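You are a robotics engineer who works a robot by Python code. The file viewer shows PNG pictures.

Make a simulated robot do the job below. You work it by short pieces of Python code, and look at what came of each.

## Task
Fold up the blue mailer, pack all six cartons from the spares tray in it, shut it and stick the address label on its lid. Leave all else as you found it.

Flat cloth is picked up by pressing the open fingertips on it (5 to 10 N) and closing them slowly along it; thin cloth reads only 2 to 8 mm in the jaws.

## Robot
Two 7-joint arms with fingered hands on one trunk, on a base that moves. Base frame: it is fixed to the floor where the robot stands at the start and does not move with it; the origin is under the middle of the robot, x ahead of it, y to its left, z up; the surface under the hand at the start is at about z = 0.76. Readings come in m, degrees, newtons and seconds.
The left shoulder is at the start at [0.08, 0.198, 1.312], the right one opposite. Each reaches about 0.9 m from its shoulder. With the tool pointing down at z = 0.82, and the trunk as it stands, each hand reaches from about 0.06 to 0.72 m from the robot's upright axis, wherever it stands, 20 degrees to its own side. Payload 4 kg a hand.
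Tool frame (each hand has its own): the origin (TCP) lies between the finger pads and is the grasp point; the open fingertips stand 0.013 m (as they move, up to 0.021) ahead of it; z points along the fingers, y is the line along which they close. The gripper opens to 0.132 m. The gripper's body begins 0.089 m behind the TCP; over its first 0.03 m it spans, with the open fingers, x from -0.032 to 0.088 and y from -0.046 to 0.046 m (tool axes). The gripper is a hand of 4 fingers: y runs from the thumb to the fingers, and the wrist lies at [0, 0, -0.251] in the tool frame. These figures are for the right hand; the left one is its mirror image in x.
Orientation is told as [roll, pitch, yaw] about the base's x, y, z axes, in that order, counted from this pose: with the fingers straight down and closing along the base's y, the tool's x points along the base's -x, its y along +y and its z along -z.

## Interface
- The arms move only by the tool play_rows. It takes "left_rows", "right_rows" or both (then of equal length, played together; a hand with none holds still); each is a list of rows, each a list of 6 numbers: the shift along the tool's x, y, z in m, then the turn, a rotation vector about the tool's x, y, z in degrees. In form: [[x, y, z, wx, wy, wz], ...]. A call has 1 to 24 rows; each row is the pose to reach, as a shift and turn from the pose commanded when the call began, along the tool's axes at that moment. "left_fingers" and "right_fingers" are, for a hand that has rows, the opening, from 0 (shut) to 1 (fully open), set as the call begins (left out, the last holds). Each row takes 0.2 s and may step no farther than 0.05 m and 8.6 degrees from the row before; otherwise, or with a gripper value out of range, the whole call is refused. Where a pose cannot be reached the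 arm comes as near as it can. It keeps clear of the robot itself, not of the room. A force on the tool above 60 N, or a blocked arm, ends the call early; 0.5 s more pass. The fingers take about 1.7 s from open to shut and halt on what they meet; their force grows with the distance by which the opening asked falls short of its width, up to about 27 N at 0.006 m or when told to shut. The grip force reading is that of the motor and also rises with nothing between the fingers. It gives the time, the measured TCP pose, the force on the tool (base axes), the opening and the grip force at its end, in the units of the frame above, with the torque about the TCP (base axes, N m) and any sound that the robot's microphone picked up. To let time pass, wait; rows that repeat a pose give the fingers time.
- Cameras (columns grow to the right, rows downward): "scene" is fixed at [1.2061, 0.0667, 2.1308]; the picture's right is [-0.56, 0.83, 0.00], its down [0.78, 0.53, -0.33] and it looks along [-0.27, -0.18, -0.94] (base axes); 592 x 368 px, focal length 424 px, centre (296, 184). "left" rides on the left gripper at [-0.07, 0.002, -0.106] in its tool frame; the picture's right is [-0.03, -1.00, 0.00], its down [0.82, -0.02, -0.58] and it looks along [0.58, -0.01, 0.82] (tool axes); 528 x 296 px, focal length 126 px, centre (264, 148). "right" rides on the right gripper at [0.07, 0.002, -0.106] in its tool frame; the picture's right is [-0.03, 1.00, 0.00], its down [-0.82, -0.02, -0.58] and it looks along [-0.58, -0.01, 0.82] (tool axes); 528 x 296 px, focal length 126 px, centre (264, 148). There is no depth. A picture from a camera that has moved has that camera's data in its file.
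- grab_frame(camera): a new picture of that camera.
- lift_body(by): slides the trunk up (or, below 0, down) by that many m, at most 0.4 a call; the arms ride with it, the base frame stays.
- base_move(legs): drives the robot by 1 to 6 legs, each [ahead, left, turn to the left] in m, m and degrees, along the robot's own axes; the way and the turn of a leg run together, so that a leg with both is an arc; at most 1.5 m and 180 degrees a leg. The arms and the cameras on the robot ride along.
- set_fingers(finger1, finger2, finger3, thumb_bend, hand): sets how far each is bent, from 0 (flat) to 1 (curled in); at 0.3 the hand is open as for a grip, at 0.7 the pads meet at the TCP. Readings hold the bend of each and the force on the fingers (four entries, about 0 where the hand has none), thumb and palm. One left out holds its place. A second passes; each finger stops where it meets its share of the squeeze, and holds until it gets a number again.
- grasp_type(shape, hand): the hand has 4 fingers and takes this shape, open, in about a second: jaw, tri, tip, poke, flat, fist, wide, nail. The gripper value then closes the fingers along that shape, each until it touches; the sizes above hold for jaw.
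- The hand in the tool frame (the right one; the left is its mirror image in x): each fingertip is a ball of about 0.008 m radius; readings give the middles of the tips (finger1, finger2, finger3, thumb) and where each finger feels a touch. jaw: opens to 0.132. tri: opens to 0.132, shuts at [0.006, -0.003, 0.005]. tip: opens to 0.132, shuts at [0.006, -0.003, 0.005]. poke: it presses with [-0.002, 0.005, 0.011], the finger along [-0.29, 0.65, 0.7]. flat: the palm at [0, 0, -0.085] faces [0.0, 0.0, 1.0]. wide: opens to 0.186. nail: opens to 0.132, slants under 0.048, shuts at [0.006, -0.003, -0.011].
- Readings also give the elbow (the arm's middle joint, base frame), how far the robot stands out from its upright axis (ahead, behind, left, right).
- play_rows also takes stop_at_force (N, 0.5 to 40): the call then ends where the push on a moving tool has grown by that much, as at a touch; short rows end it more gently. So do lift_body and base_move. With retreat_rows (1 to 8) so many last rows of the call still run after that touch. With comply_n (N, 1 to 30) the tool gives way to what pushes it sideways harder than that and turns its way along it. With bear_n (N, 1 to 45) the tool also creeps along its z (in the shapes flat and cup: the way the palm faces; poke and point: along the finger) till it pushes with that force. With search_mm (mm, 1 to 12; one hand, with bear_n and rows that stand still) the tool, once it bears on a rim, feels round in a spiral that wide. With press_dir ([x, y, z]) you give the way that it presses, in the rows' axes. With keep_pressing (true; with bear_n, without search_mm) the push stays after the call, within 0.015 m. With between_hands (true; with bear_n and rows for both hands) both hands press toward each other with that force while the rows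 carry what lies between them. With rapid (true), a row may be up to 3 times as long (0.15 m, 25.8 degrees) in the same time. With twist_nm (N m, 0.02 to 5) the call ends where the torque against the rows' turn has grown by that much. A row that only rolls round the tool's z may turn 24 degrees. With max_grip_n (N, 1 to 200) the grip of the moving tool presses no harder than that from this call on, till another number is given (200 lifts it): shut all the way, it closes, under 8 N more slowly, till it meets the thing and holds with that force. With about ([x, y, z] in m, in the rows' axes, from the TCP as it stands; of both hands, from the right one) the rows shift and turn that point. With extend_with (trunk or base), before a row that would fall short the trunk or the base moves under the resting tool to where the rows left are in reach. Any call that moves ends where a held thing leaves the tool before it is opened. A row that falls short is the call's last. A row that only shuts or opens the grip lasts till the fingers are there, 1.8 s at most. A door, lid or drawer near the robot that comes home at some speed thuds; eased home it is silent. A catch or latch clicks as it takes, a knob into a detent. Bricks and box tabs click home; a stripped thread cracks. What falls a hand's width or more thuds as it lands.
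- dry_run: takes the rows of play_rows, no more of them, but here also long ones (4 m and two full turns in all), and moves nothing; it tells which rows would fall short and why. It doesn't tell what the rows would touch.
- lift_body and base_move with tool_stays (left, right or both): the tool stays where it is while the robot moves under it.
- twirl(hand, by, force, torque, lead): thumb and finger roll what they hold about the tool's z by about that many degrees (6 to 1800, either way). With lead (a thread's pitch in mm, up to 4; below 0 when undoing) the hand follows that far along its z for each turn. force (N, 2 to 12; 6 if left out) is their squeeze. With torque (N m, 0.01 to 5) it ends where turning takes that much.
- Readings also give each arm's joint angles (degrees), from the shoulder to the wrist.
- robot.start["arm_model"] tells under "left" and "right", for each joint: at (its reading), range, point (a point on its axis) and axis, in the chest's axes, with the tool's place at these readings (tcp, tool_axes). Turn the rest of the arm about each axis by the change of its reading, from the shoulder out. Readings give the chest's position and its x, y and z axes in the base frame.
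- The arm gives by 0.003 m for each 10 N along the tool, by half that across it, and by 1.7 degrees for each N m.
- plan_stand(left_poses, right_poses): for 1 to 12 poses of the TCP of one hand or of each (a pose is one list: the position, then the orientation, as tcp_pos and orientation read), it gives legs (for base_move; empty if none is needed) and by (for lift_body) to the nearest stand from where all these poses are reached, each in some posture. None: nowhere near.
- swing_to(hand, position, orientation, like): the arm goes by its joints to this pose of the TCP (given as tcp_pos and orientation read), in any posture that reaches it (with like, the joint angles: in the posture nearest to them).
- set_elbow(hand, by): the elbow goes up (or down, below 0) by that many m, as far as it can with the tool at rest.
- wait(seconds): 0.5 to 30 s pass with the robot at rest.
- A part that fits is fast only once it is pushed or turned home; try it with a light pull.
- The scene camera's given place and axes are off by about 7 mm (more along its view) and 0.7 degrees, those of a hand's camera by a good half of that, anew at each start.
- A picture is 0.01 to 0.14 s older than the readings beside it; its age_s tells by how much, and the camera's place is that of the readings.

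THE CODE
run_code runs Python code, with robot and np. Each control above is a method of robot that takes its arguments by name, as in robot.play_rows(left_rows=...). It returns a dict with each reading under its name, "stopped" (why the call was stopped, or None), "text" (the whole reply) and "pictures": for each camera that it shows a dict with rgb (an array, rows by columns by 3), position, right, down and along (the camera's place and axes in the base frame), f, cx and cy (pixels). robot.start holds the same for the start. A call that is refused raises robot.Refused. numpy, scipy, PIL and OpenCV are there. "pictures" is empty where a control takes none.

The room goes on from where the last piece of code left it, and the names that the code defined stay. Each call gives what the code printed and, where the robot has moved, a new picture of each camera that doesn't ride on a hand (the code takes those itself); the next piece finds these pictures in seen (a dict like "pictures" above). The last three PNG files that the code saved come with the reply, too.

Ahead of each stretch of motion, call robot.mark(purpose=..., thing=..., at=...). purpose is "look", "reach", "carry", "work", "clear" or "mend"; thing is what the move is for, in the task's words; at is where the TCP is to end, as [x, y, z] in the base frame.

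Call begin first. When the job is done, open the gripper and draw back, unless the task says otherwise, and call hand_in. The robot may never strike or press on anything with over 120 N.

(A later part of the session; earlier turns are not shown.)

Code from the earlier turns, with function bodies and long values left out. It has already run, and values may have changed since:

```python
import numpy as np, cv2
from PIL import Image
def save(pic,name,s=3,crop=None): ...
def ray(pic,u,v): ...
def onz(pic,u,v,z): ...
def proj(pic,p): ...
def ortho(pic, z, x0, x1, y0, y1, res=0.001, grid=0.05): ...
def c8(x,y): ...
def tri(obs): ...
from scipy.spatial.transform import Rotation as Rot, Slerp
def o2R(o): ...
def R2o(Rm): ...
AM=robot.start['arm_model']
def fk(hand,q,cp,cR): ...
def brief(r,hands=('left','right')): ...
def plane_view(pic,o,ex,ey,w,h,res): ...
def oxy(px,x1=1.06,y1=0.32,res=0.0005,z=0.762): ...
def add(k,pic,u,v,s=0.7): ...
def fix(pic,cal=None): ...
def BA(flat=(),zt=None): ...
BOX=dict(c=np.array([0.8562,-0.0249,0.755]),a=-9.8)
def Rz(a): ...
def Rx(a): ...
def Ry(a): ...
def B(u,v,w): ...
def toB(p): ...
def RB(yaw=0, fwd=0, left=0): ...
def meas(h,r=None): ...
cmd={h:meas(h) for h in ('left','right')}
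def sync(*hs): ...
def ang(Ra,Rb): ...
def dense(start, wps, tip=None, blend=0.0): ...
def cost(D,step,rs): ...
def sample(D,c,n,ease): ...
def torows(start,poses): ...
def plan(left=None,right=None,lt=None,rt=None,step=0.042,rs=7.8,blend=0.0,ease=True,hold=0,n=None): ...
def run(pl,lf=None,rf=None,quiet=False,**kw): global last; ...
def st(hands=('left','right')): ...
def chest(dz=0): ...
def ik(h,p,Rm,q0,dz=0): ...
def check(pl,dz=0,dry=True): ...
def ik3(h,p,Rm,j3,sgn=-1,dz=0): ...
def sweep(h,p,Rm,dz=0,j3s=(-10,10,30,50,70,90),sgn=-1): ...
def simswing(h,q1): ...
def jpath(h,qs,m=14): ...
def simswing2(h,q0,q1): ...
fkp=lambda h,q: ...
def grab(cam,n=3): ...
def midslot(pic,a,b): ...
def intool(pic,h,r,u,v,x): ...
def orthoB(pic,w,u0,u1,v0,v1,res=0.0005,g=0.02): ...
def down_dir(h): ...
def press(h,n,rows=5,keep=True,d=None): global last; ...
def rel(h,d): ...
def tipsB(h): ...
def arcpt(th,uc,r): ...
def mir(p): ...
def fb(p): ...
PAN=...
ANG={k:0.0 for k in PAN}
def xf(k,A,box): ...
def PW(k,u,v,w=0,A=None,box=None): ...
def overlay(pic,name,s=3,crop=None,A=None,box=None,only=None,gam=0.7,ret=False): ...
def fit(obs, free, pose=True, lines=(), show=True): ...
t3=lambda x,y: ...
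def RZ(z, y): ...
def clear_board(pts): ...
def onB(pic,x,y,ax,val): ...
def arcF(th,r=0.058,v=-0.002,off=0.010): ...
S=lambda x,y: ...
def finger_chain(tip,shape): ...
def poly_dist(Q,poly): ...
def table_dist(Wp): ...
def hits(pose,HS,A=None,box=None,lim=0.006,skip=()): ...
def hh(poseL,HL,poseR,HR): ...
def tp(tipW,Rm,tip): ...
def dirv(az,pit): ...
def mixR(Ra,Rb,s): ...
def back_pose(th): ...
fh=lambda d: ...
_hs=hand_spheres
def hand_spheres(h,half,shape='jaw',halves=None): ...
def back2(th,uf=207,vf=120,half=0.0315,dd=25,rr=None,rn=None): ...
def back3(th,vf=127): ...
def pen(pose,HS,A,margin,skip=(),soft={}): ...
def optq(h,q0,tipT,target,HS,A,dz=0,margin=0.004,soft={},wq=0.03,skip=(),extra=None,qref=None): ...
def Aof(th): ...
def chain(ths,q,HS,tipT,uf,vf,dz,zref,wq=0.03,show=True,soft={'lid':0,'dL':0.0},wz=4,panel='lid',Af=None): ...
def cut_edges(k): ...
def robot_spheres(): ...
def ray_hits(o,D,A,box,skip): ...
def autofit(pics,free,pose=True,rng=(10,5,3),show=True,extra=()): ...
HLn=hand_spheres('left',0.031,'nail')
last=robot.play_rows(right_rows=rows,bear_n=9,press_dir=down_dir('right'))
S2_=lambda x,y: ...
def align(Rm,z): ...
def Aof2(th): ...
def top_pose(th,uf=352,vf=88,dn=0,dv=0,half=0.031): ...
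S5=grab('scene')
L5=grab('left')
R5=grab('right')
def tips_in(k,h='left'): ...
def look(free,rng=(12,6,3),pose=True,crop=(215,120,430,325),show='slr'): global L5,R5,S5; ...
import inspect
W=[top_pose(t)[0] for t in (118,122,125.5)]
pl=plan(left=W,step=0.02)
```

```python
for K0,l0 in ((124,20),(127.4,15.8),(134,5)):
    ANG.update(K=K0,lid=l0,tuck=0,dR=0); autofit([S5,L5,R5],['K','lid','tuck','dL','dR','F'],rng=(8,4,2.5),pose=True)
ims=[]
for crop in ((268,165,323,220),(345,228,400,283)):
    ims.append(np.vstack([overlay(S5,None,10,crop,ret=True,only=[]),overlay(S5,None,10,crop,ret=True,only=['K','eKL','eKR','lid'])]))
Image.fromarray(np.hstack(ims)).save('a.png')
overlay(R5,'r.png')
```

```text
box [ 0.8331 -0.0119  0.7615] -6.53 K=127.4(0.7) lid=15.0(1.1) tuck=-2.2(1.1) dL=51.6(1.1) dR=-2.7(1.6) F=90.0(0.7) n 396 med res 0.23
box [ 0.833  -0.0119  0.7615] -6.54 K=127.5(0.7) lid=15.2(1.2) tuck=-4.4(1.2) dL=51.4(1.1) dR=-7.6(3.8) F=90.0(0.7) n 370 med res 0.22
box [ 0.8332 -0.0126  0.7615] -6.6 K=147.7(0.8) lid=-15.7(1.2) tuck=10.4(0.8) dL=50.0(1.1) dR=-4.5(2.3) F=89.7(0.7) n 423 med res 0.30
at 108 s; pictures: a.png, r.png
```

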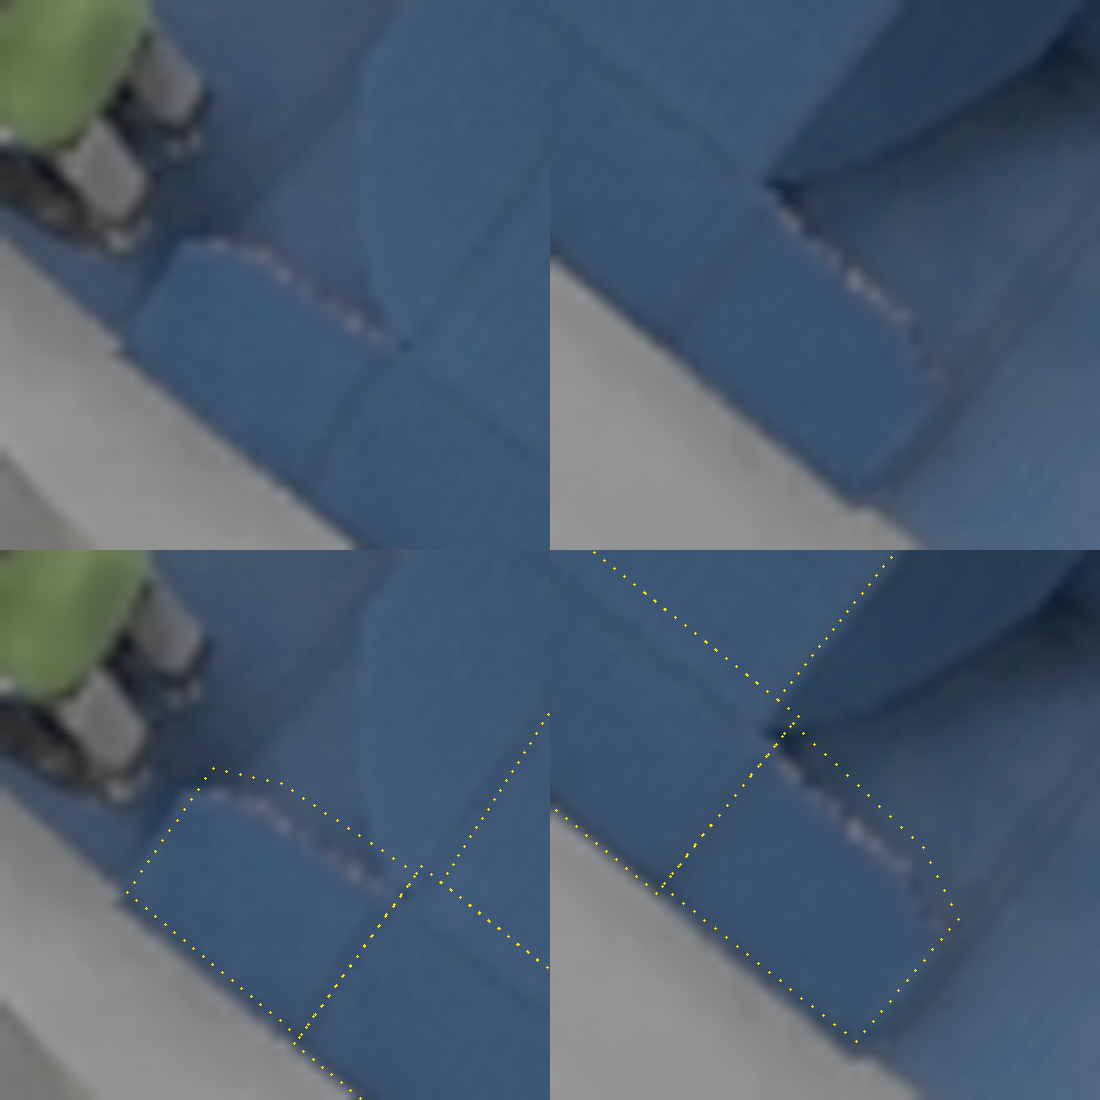

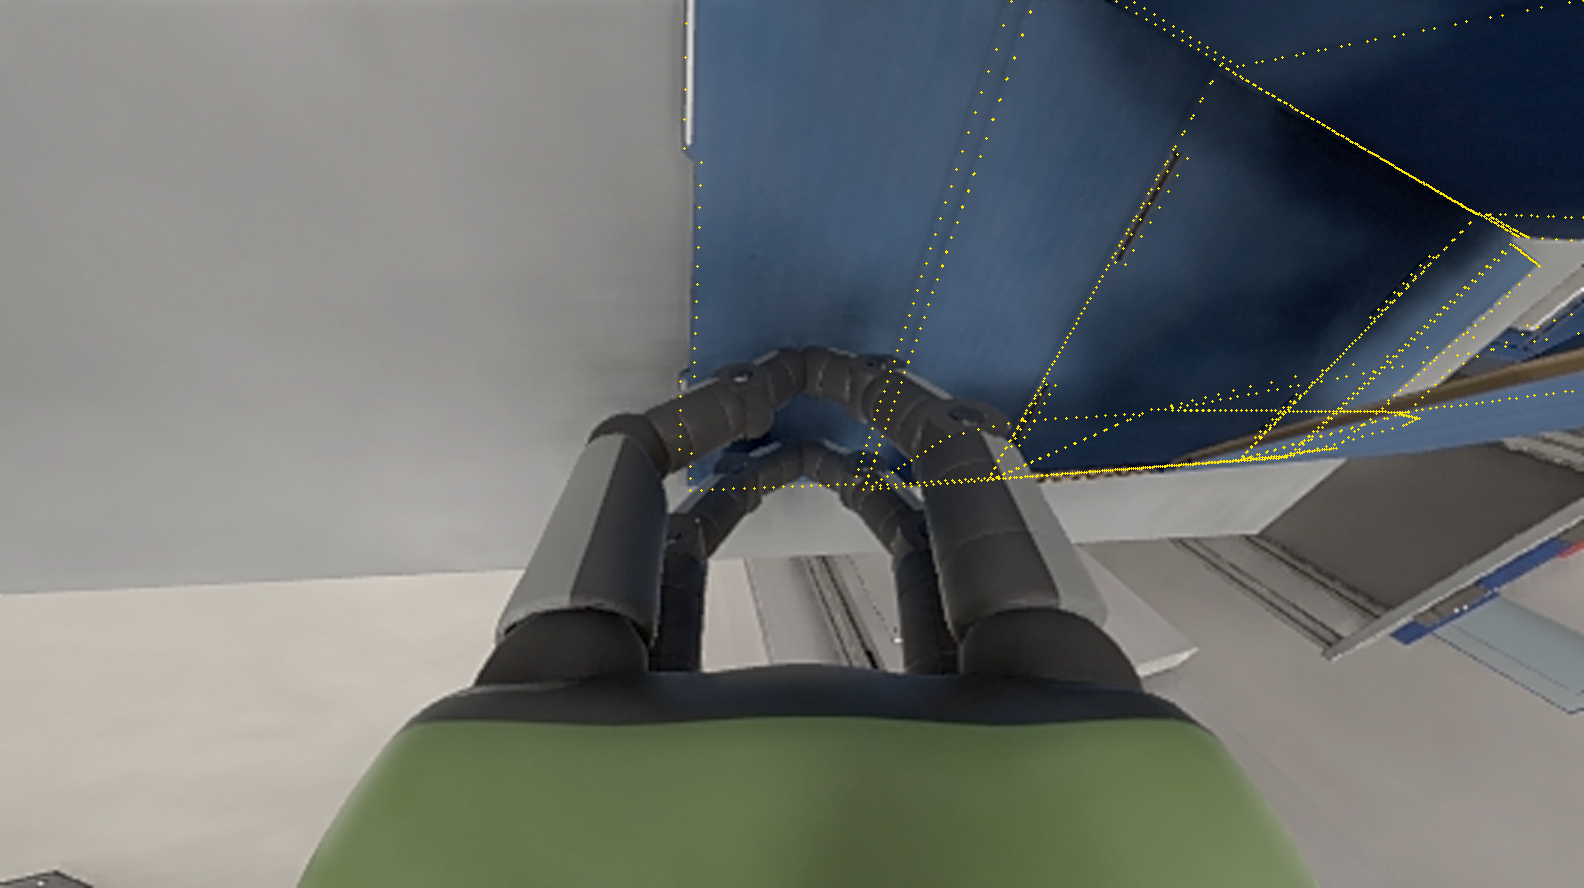

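```python
print(PAN['eKR'][2],PAN['eKL'][2],PAN['eFL'][2],PAN['dL'][2],PAN['CL'][2],PAN['AL'][2],PAN['tuck'][2],PAN['F'][2])
BOX.update(c=np.array([0.8331,-0.0119,0.7615]),a=-6.53)
ANG.update(K=127.4,lid=15,tuck=-2,dL=51.5,dR=-1,F=90)
for K in (120,124,127.4,131,134):
    A=dict(ANG,K=K); o=[]
    for k,pts in (('eKR',[(303.8,197.0),(296,192)]),('eKL',[(375.5,256),(368.5,249.5)])):
        P=PAN[k][2]; um=max(p[0] for p in P); s=1 if k[-1]=='L' else -1
        a,b=proj(S5,np.array([PW(k,um,s*125,-1.25,A),PW(k,um,s*170,-1.25,A)])); n=np.array([b[1]-a[1],a[0]-b[0]]); n/=np.linalg.norm(n)
        o+=[round(float((np.array(p)-a)@n)*s,2) for p in pts]
    print(K,o)
overlay(R5,'r.png')
```

```text
[(84.5, -123), (155, -123), (150, -178), (139, -200), (85.5, -200)] [(84.5, 123), (155, 123), (150, 178), (139, 200), (85.5, 200)] [(-84.5, 123), (-155, 123), (-150, 178), (-139, 200), (-85.5, 200)] [(160, 114.5), (172, 142), (196, 163), (228, 181), (288, 181), (310, 116), (318, 114.5)] [(-78, 208.5), (78, 208.5), (75.5, 281), (58, 281), (56, 285), (30, 285), (28, 281), (-28, 281), (-30, 285), (-56, 285), (-58, 281), (-75.5, 281)] [(-82, 126), (82, 126), (82, 202), (-82, 202)] [(318, -110), (318, 110), (368, 110), (381, 105), (386, 92), (386, -92), (381, -105), (368, -110)] [(-81.5, -123), (-81.5, 123), (-156.5, 123), (-156.5, 11), (-149, 8), (-146, 0), (-149, -8), (-156.5, -11), (-156.5, -123)]
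120 [2.59, 1.58, 1.75, 2.41]
124 [1.47, 0.46, 0.57, 1.23]
127.4 [0.58, -0.43, -0.36, 0.31]
131 [-0.29, -1.29, -1.27, -0.6]
134 [-0.96, -1.96, -1.97, -1.3]
at 108 s; pictures: r.png
```

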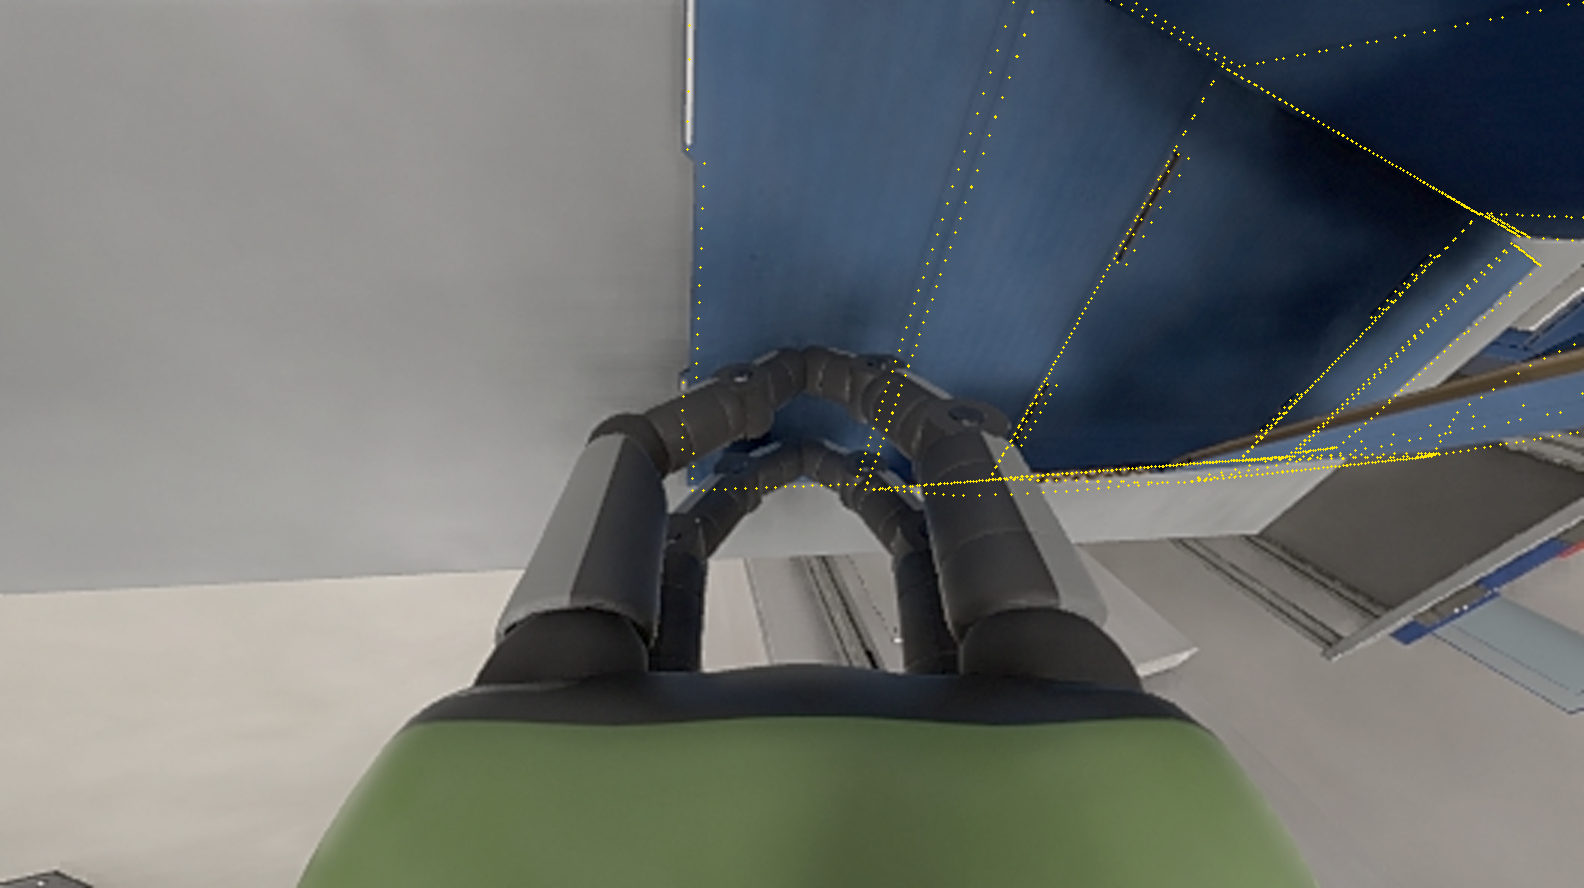

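```python
def panel_pts(k,A=None,box=None,ds=3):
    P=np.array(PAN[k][2],float); out=[]
    for a,b in zip(P,np.roll(P,-1,0)):
        out+=list(np.linspace(a,b,max(2,int(np.linalg.norm(a-b)/ds))))
    Rk,t=xf(k,A or ANG,box or BOX); out=np.array(out); return t+np.c_[out*1e-3,np.zeros(len(out))]@Rk.T,out
def pgap(k1,k2,A=None,box=None):
    Wp,loc=panel_pts(k1,A,box); Rk,t=xf(k2,A or ANG,box or BOX); d=poly_dist((Wp-t)@Rk,PAN[k2][2]); i=d.argmin(); return round(d[i]*1000,1),loc[i].round(0),(toB(Wp[i])*1000).round(0)
for K,l in ((128,15),(130,15),(132,15),(134,15),(134,12)):
    A=dict(ANG,K=K,lid=l); print(K,l,pgap('dL','eFL',A),pgap('dR','eFR',A),toB(PW('tuck',368,80,-11,A)))
```

```text
128 15 (np.float64(9.0), array([256., 181.]), array([-76., 156.,  78.])) (np.float64(59.2), array([ 259., -114.]), array([ -46., -114.,  121.])) [-0.1253  0.08    0.1966]
130 15 (np.float64(2.9), array([260., 181.]), array([-81., 156.,  74.])) (np.float64(53.2), array([ 262., -114.]), array([ -53., -114.,  118.])) [-0.132   0.08    0.1893]
132 15 (np.float64(-0.8), array([260., 181.]), array([-83., 156.,  69.])) (np.float64(47.0), array([ 262., -114.]), array([ -57., -114.,  114.])) [-0.1385  0.08    0.1817]
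134 15 (np.float64(-1.2), array([256., 181.]), array([-83., 156.,  61.])) (np.float64(40.9), array([ 262., -114.]), array([ -61., -114.,  109.])) [-0.1447  0.08    0.1739]
134 12 (np.float64(-0.9), array([256., 181.]), array([-82., 156.,  67.])) (np.float64(46.3), array([ 259., -114.]), array([ -55., -114.,  112.])) [-0.1383  0.08    0.1828]
at 108 s; pictures: none, as the robot has not moved
```

```python
W=[top_pose(t)[0] for t in (128.3,)]
W2=[top_pose(t)[0] for t in np.linspace(123,75,9)]
pl=plan(left=W,n=1); c0=cmd['left']; cmd['left']=W[-1]; pl2=plan(left=W2,step=0.03); cmd['left']=c0
pl={'left':pl['left']*2+pl2['left']}; check(pl)
robot.mark(purpose='work',thing='back wall of the blue mailer',at=W2[-1][0].tolist())
run(pl)
ANG.update(K=86,lid=2,tuck=0,dR=0)
look(['K','lid','tuck','dL','dR','F'])
tips_in('tuck','left')
```

```text
left 13 rows; ik err [0.001 0.001 0.248] q end [ 11. -17.  36.  79.  95. -86.  33.]
every row is in reach
left fingertips at the last pose, as now bent (base frame): [[0.964, 0.057, 1.045], [0.964, 0.067, 1.01], [0.907, 0.047, 1.004], [0.906, 0.036, 1.039]]
t 110.8 stopped: None | chest z 1.3917 |  []
  left B [0.099  0.067  0.2579] err mm [-1.7  1.7 -3.1] 0.5deg F_B [-0.3  0.2 -0.6] open 0.044 gf 0.1 ff [0.0, 0.1, 0.1, 0.0, 0.1, 0.0] q [11.8, -17.8, 36.2, 79.1, 95.9, -86.1, 32.2]
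box [ 0.8332 -0.013   0.7615] -6.43 K=89.3(0.8) lid=1.0(1.2) tuck=4.3(1.0) dL=96.2(8.6) dR=-0.0(33.3) F=91.1(1.4) n 199 med res 0.30
[[359.0, 86.0, -45.0], [325.0, 96.0, -40.0], [324.0, 70.0, 14.0], [358.0, 59.0, 12.0]]
at 111 s; pictures: scene, s.png, l.png, r.png
```

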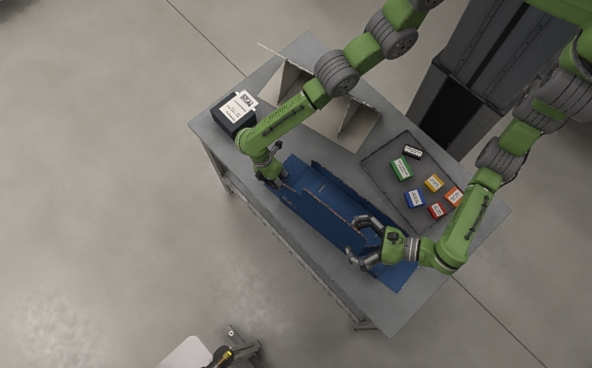

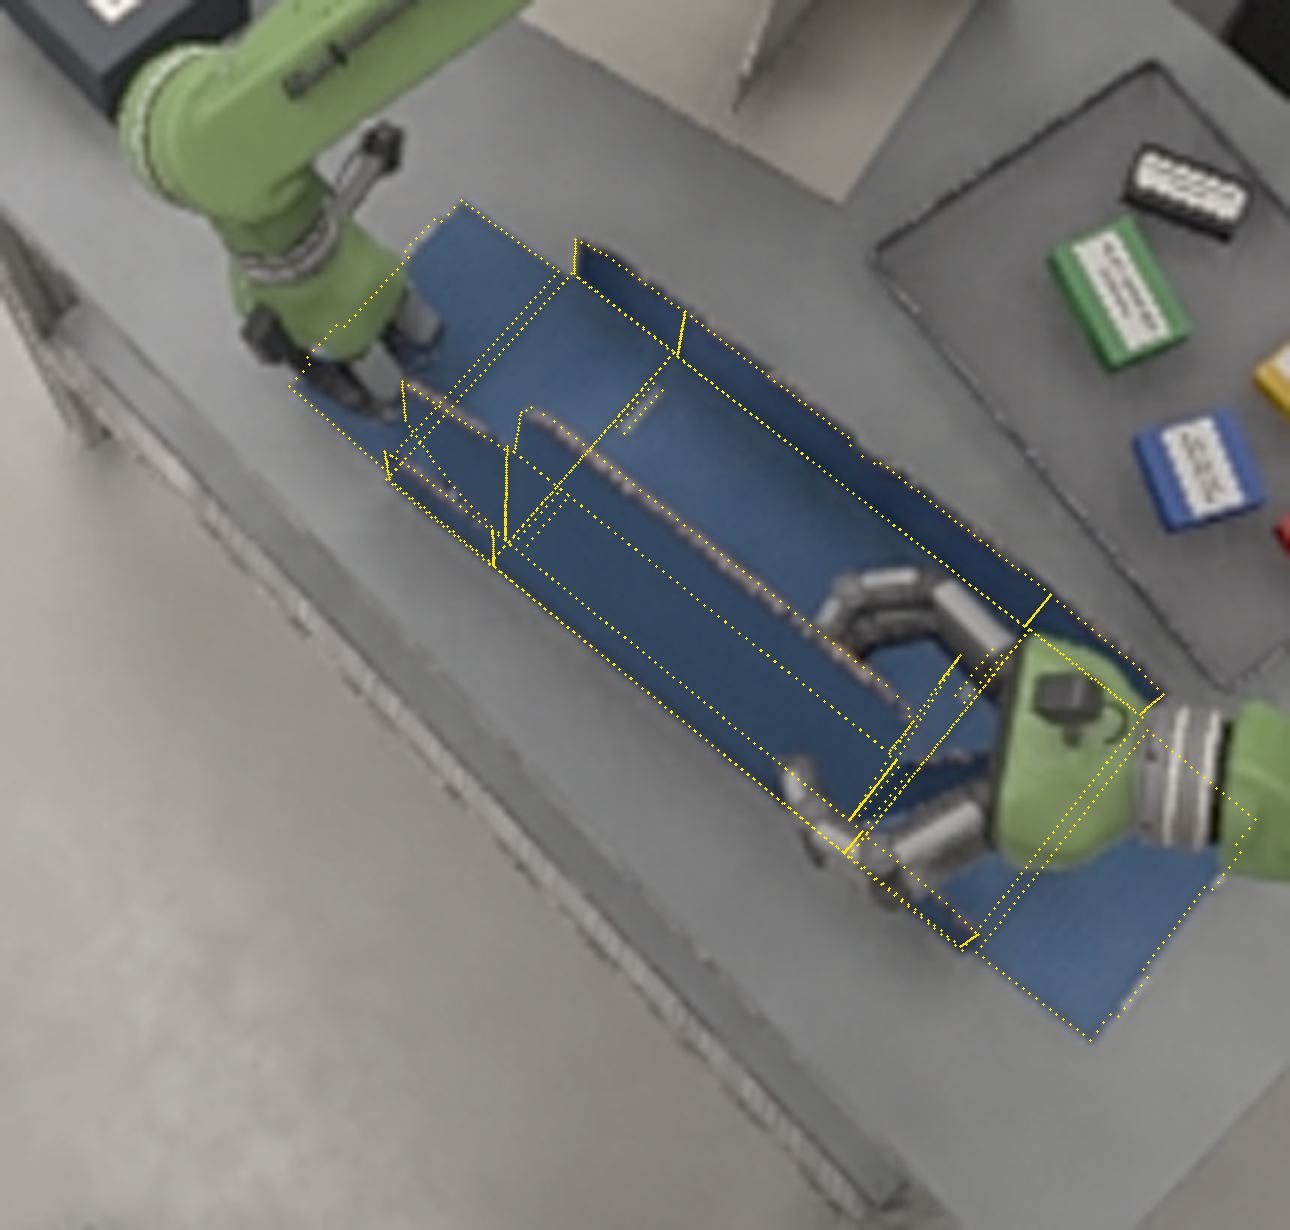

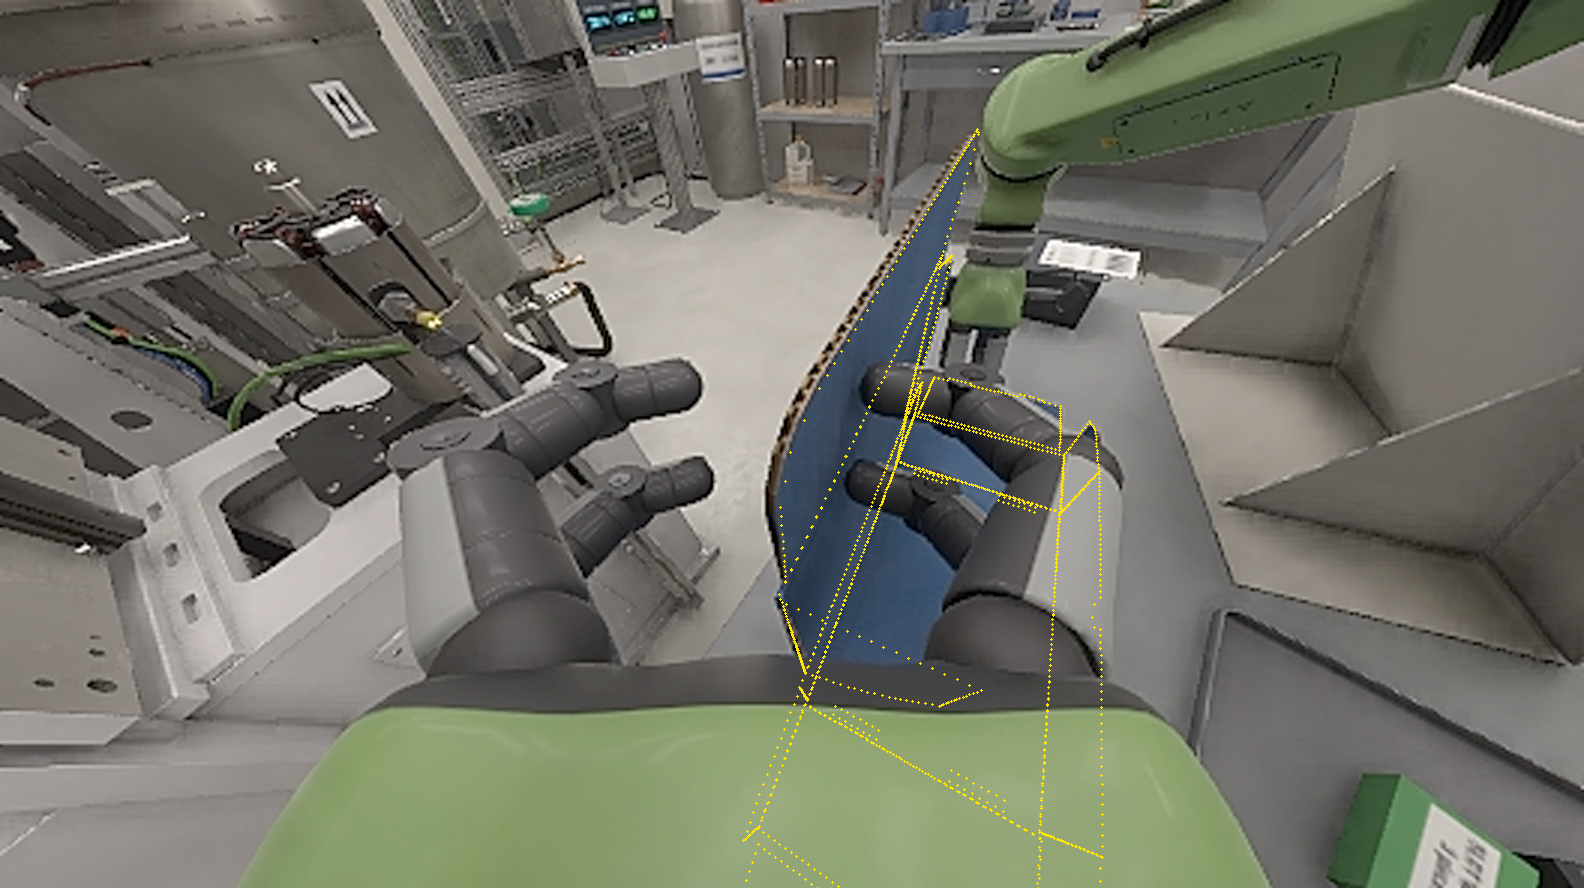

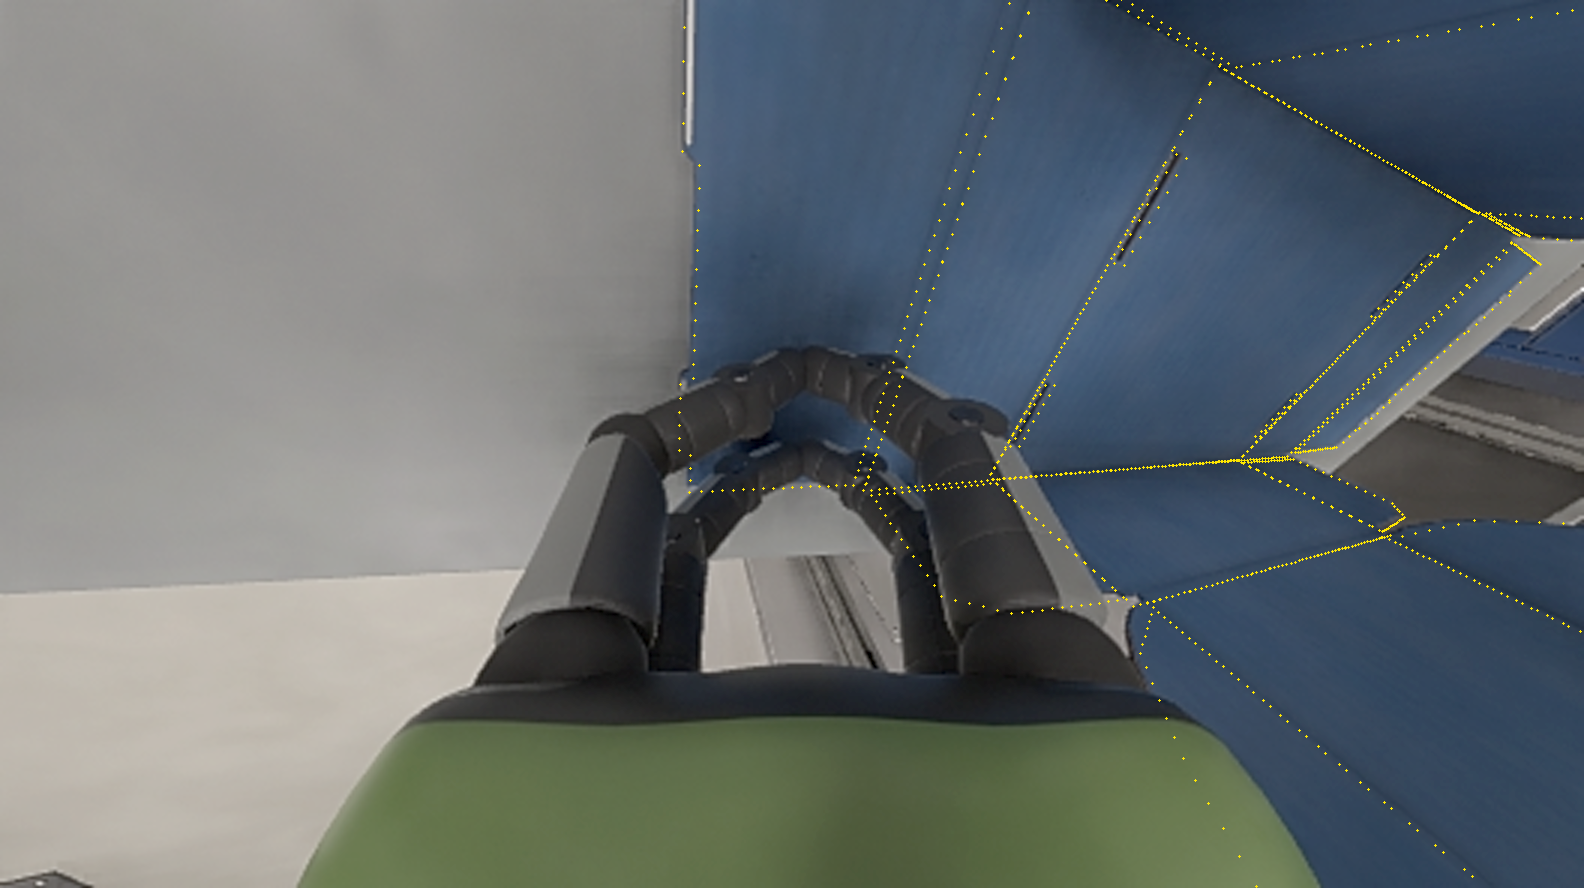

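```python
ANG.update(dL=51.5,dR=0,F=90.5)
print('dL edge px',[toB(onz(S5,215+x/6,120+y/6,z)) for x,y,z in ((965,757,0.7615+0.208),(920,765,0.7615+0.222))], toB(PW('dL',288,181,0)),toB(PW('dL',303,137,0)))
def dust_pose(dl,tau=25,uf=272,vf=155,back=0,side='L',A=None,tipz=-0.011,lean=0):
    k='d'+side; s=1 if side=='L' else -1; A=dict(A or ANG); A[k]=dl; Rk,t=xf(k,A,BOX)
    up=Rk[:,0]; d=s*Rk[:,1]; z=-d*np.sin(np.radians(tau))-up*np.cos(np.radians(tau))
    cam=d*np.cos(np.radians(tau))-up*np.sin(np.radians(tau)); x=-cam if side=='L' else cam
    Rm=np.stack([x,np.cross(z,x),z],1)@Rx(lean)
    return tp(PW(k,uf,s*vf,-1.25,A),Rm,[0,0,tipz+back]),A
HLs=hand_spheres('left',0.009,'nail')
q=np.array(last['left_joint angles'])
for tau in (25,40,55):
    print('tau',tau); q=np.array(last['left_joint angles'])
    for dl in (51.5,25,0,-25,-48):
        ps,A=dust_pose(dl,tau); q,ep,er=ik('left',*ps,q); print(dl,q.round(0),round(ep,1),round(er,1),toB(ps[0]),fh(hits(ps,HLs,A,lim=0.008,skip=('dL',))))
print(AM['left']['range'])
```

```text
dL edge px [array([0.0535, 0.1377, 0.208 ]), array([0.0734, 0.124 , 0.222 ])] [0.0298 0.1559 0.2063] [0.0642 0.1285 0.2214]
tau 25
51.5 [  -2.  -15.   30.   99.   50. -113.  -81.] 0.0 0.0 [0.0547 0.1378 0.1804] {}
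25 [   5.   -6.   29.   90.   67. -125. -104.] 0.0 0.0 [0.068  0.1475 0.1805] {}
0 [   7.    5.   27.   77.   79. -138. -120.] 0.0 0.0 [0.0832 0.1504 0.1805] {}
-25 [   5.   19.   22.   63.   85. -149. -136.] 0.0 0.0 [0.0983 0.1465 0.1806] {}
-48 [   1.   32.   14.   53.   85. -154. -153.] 0.0 0.0 [0.1095 0.1376 0.1806] {}
tau 40
51.5 [  4. -22.  26. 105.  50. -91. -99.] 0.0 0.0 [0.0566 0.1363 0.1819] {}
25 [  13.  -10.   27.   91.   75. -114. -118.] 0.0 0.0 [0.069  0.1453 0.182 ] {}
0 [  14.    6.   25.   72.   91. -134. -128.] 0.0 0.0 [0.0832 0.1479 0.1821] {}
-25 [  10.   25.   19.   52.   98. -149. -140.] 0.0 0.0 [0.0973 0.1443 0.1821] {}
-48 [   5.   50.    0.   33.   88. -148. -163.] 0.0 0.0 [0.1077 0.1359 0.1822] {}
tau 55
51.5 [   9.  -26.   21.  106.   59.  -71. -121.] 0.0 0.0 [0.0581 0.1351 0.1841] {}
25 [  20.  -10.   21.   89.   87. -106. -132.] 0.0 0.0 [0.0698 0.1436 0.1841] {}
0 [  19.   10.   19.   66.  103. -131. -136.] 0.0 0.0 [0.0832 0.146  0.1842] {}
-25 [  14.   37.    7.   39.  107. -147. -148.] 0.0 0.0 [0.0964 0.1425 0.1842] {}
-48 [   8.   62.  -12.   22.   90. -143. -172.] 12.7 5.7 [0.1062 0.1346 0.1843] {}
[[-107.0, 107.0], [-66.0, 124.0], [-26.0, 95.0], [2.0, 147.0], [-164.0, 164.0], [-164.0, 164.0], [-172.0, 172.0]]
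at 111 s; pictures: none, as the robot has not moved
```

```python
def pathhits(pl,h,HS,A=None,lim=0.004,skip=(),sub=3,box=None):
    P=[cmd[h]]+pl[h]; out={}
    for i,(a,b) in enumerate(zip(P[:-1],P[1:])):
        for t in np.linspace(0,1,sub+1)[1:]:
            ps=(a[0]*(1-t)+b[0]*t,mixR(a[1],b[1],t))
            for k,v in hits(ps,HS,A,box,lim=lim,skip=skip).items():
                if k not in out or v<out[k][0]: out[k]=(float(v),i)
    return out
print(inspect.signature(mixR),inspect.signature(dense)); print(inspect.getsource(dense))
p0,R0=cmd['left']; pre,_=dust_pose(51,25,back=0.055); g,_=dust_pose(51,25)
w1=(p0+Rz(BOX['a'])@np.array([-0.02,0.062,0.008]),mixR(R0,g[1],0.2))
w2=(B(0.045,0.168,0.256),mixR(R0,g[1],0.72))
pl=plan(left=[w1,w2,pre,g],blend=0.02); check(pl); print(toB(pre[0]),pathhits(pl,'left',HLn,lim=0.01))
```

```text
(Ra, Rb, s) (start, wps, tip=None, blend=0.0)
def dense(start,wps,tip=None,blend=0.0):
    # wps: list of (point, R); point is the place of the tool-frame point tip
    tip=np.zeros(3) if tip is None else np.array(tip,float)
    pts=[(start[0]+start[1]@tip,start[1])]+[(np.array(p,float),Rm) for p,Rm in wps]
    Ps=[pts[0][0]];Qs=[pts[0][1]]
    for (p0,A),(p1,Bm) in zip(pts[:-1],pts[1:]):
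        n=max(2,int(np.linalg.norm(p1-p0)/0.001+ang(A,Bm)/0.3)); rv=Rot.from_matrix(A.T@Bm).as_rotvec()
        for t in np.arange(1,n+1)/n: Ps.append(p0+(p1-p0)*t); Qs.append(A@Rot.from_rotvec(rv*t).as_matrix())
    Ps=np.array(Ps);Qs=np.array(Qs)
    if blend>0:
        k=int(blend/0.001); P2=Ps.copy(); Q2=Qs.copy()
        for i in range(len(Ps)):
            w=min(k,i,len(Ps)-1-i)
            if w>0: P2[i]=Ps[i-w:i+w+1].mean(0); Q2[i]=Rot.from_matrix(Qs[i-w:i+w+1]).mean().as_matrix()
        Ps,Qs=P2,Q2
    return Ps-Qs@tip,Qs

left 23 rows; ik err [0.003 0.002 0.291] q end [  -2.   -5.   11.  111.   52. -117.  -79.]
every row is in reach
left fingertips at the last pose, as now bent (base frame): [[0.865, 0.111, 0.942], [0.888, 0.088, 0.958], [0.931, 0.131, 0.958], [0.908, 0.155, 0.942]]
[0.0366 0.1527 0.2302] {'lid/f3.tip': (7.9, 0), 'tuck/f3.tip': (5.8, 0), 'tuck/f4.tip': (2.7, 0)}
at 111 s; pictures: scene
```

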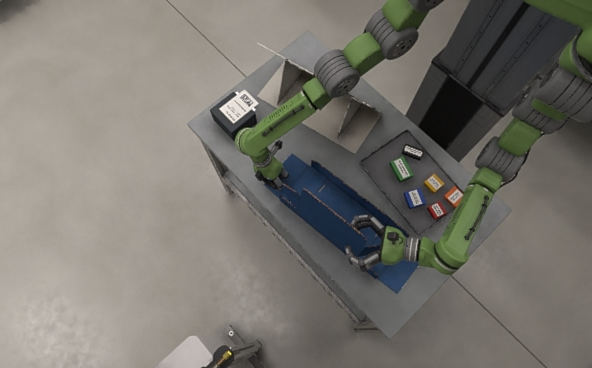

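```python
robot.mark(purpose='mend',thing='left dust flap of the blue mailer',at=g[0].tolist())
run(pl)
look(['K','lid','tuck','dL','F'],show='sl')
tips_in('dL','left')
```

```text
t 115.8 stopped: None | chest z 1.3917 |  []
  left B [0.0525 0.1388 0.1774] err mm [-2.5  0.8 -3. ] 0.7deg F_B [-0.1  0.4 -0.2] open 0.044 gf 0.1 ff [0.1, 0.1, 0.0, 0.0, 0.1, 0.0] q [-1.4, -6.4, 11.5, 111.3, 51.7, -115.6, -80.4]
box [ 0.8328 -0.013   0.7615] -6.69 K=92.4(0.5) lid=-0.6(1.0) tuck=4.3(33.3) dL=48.0(3.4) F=90.4(0.2) n 288 med res 0.43
[[263.0, 166.0, 30.0], [278.0, 134.0, 27.0], [276.0, 138.0, -33.0], [262.0, 171.0, -33.0]]
at 116 s; pictures: scene, s.png, l.png
```

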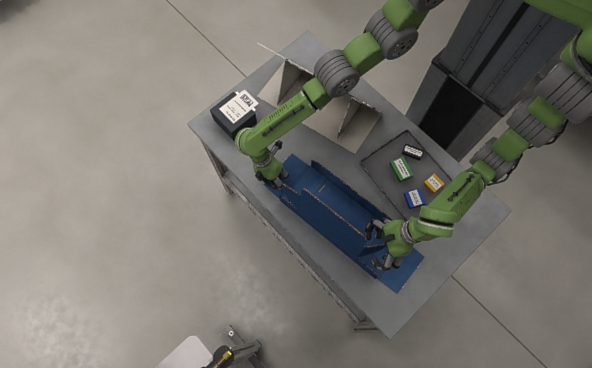

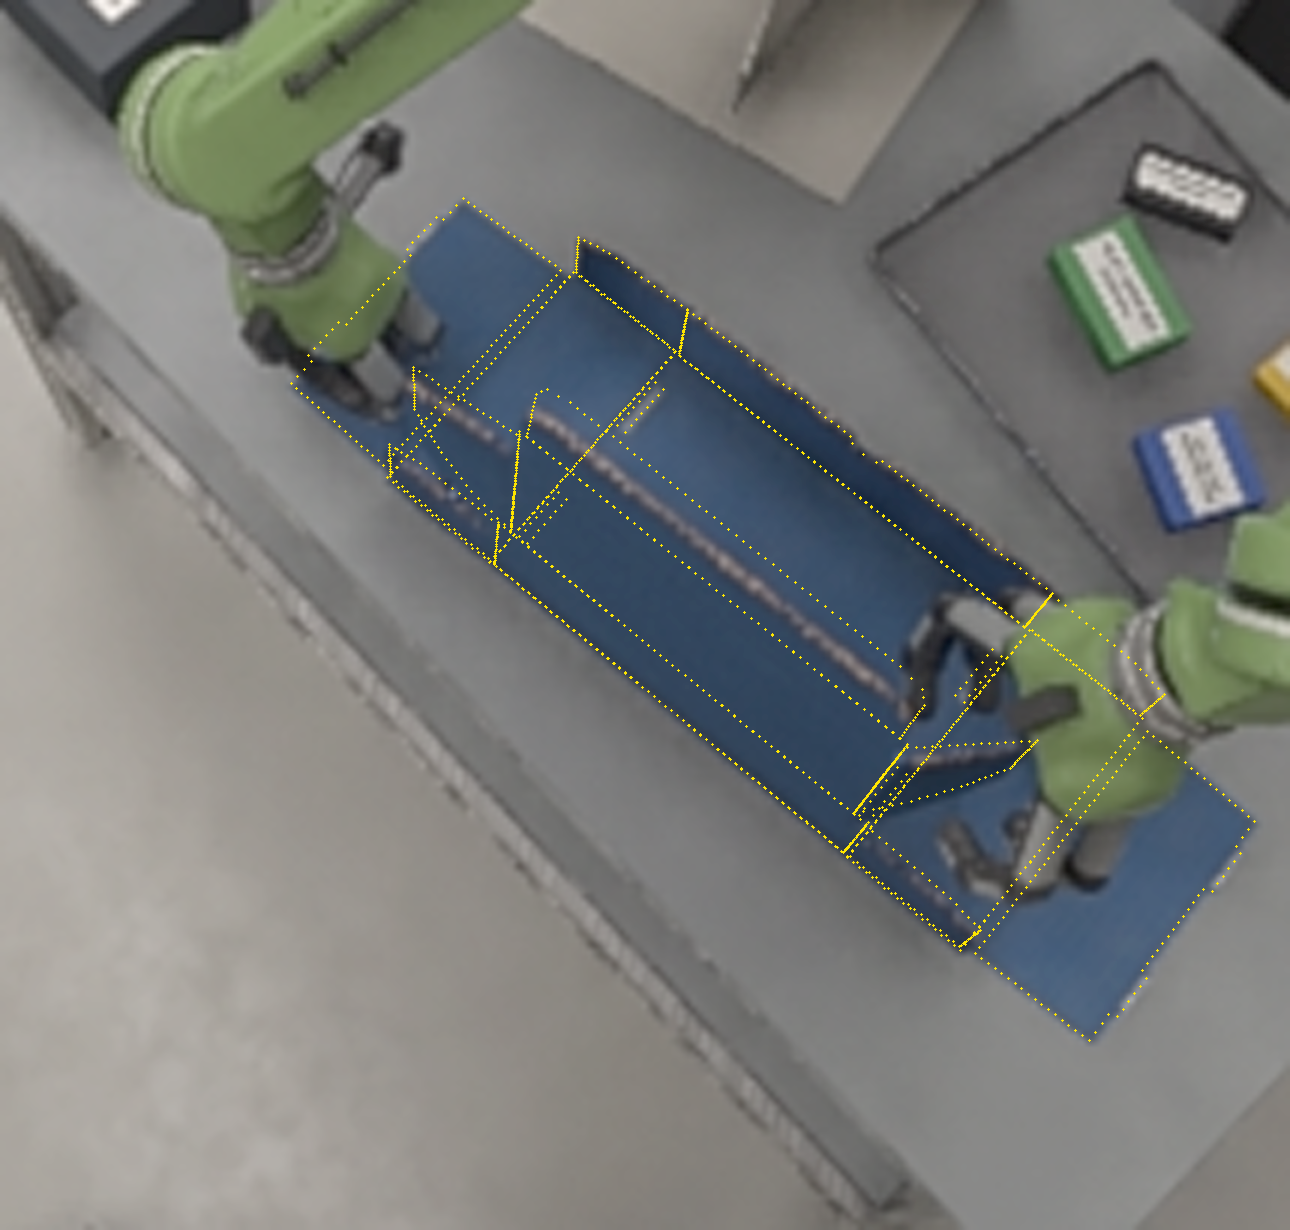

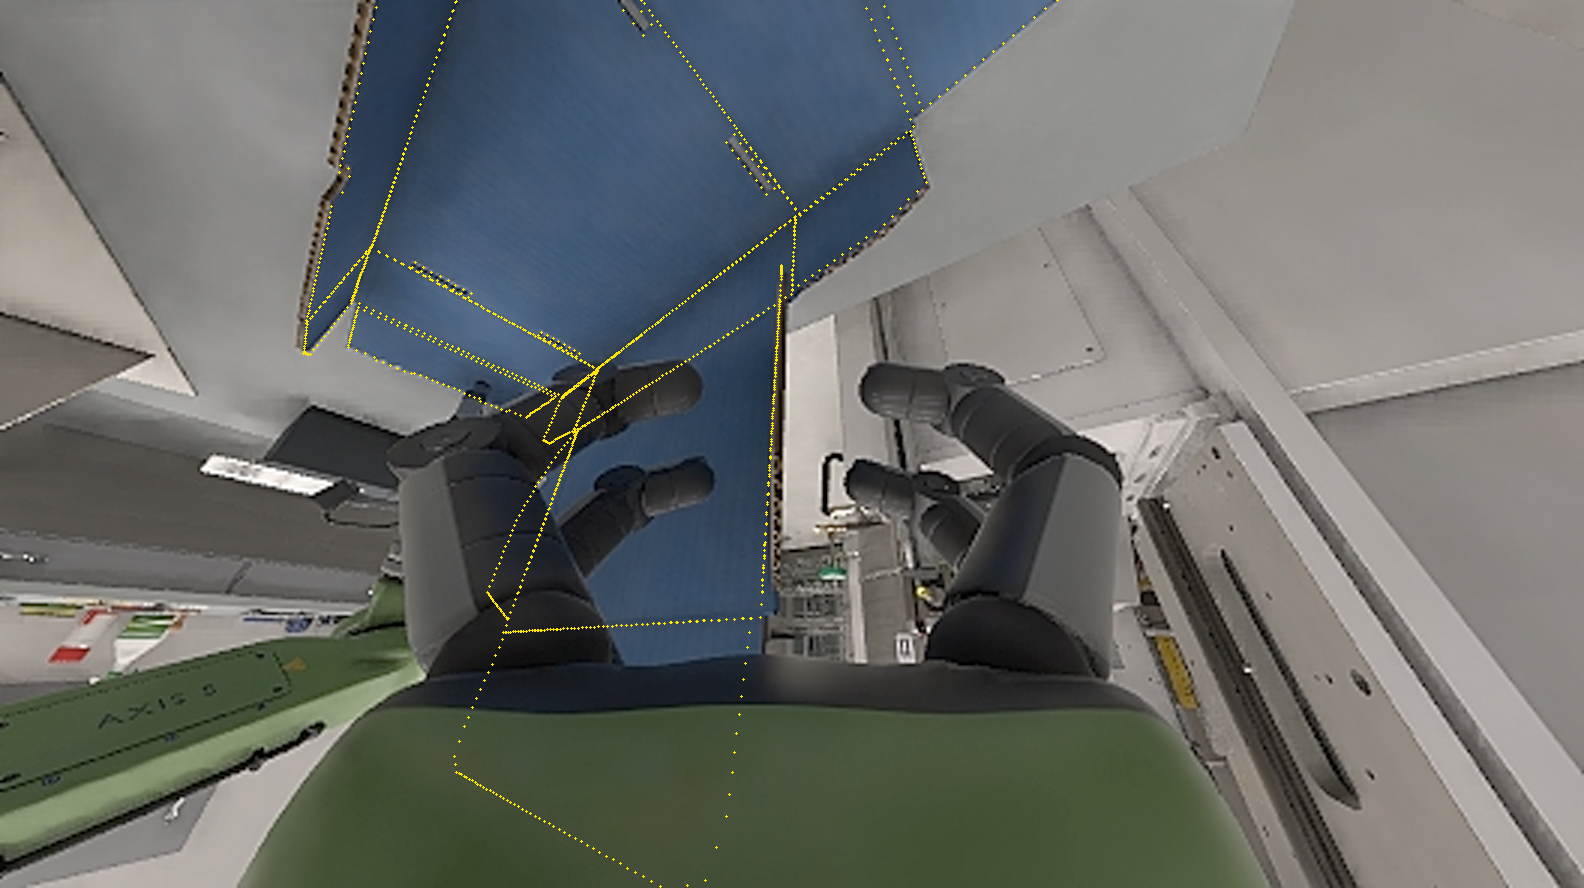

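```python
BOX.update(c=np.array([0.8332,-0.013,0.7615]),a=-6.45); ANG.update(K=89.3,lid=1,tuck=4,dL=50,F=90.5)
def about(pose,pt,axis,deg):
    Q=Rot.from_rotvec(np.radians(deg)*np.array(axis)/np.linalg.norm(axis)).as_matrix(); return (pt+Q@(pose[0]-pt),Q@pose[1])
def grip(h,v,n=1,**kw):
    global last
    last=robot.play_rows(**{h+'_rows':[[0]*6]*n,h+'_fingers':float(v)},**kw); st((h,))
def tq(h): 
    k=[k for k in last if k.startswith(h) and 'torque' in k][0]; return (np.array(last[k])@Rz(BOX['a'])).round(2)
grip('left',0,max_grip_n=16); sync('left'); print(tq('left'))
hp=PW('lid',270,114.5,-0.6); hax=xf('lid',ANG,BOX)[0][:,0]; g0=cmd['left']
W=[about(g0,hp,hax,-d) for d in np.linspace(10,70,7)]
print(toB(W[-1][0]),toB(dust_pose(-20)[0][0]))
pl=plan(left=W,rs=8.2,ease=False); check(pl)
run(pl,twist_nm=0.4); print(tq('left'))
ANG['dL']=-20; look(None,show='sl')
```

```text
t 118.3 stopped: None | chest z 1.3916 |  []
  left B [0.0525 0.1385 0.1775] err mm [-2.4  0.4 -2.9] 0.8deg F_B [ 1.2 -0.7  0.2] open 0.0001 gf 16.1 ff [12.6, 12.7, 14.8, 0.1, 9.9, 0.1] q [-1.4, -6.5, 11.5, 111.4, 51.7, -115.4, -80.4]
[-0.03 -0.04 -0.01]
[0.0948 0.1509 0.1777] [0.0953 0.1478 0.1806]
left 9 rows; ik err [0.001 0.001 0.292] q end [   6.   23.    8.   77.   89. -151. -128.]
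every row is in reach
left fingertips at the last pose, as now bent (base frame): [[0.949, 0.147, 0.942], [0.934, 0.118, 0.958], [0.948, 0.112, 0.958], [0.962, 0.142, 0.942]]
t 121.2 stopped: None | chest z 1.3921 |  []
  left B [0.0954 0.1509 0.1776] err mm [ 0.6 -0.  -0.1] 0.5deg F_B [ 0.  -2.2  0.2] open 0.0001 gf 16.0 ff [13.9, 13.0, 16.3, 0.0, 10.9, 0.1] q [6.6, 21.4, 10.4, 75.1, 89.5, -151.2, -127.9]
[0.01 0.09 0.04]
at 121 s; pictures: scene, s.png, l.png
```

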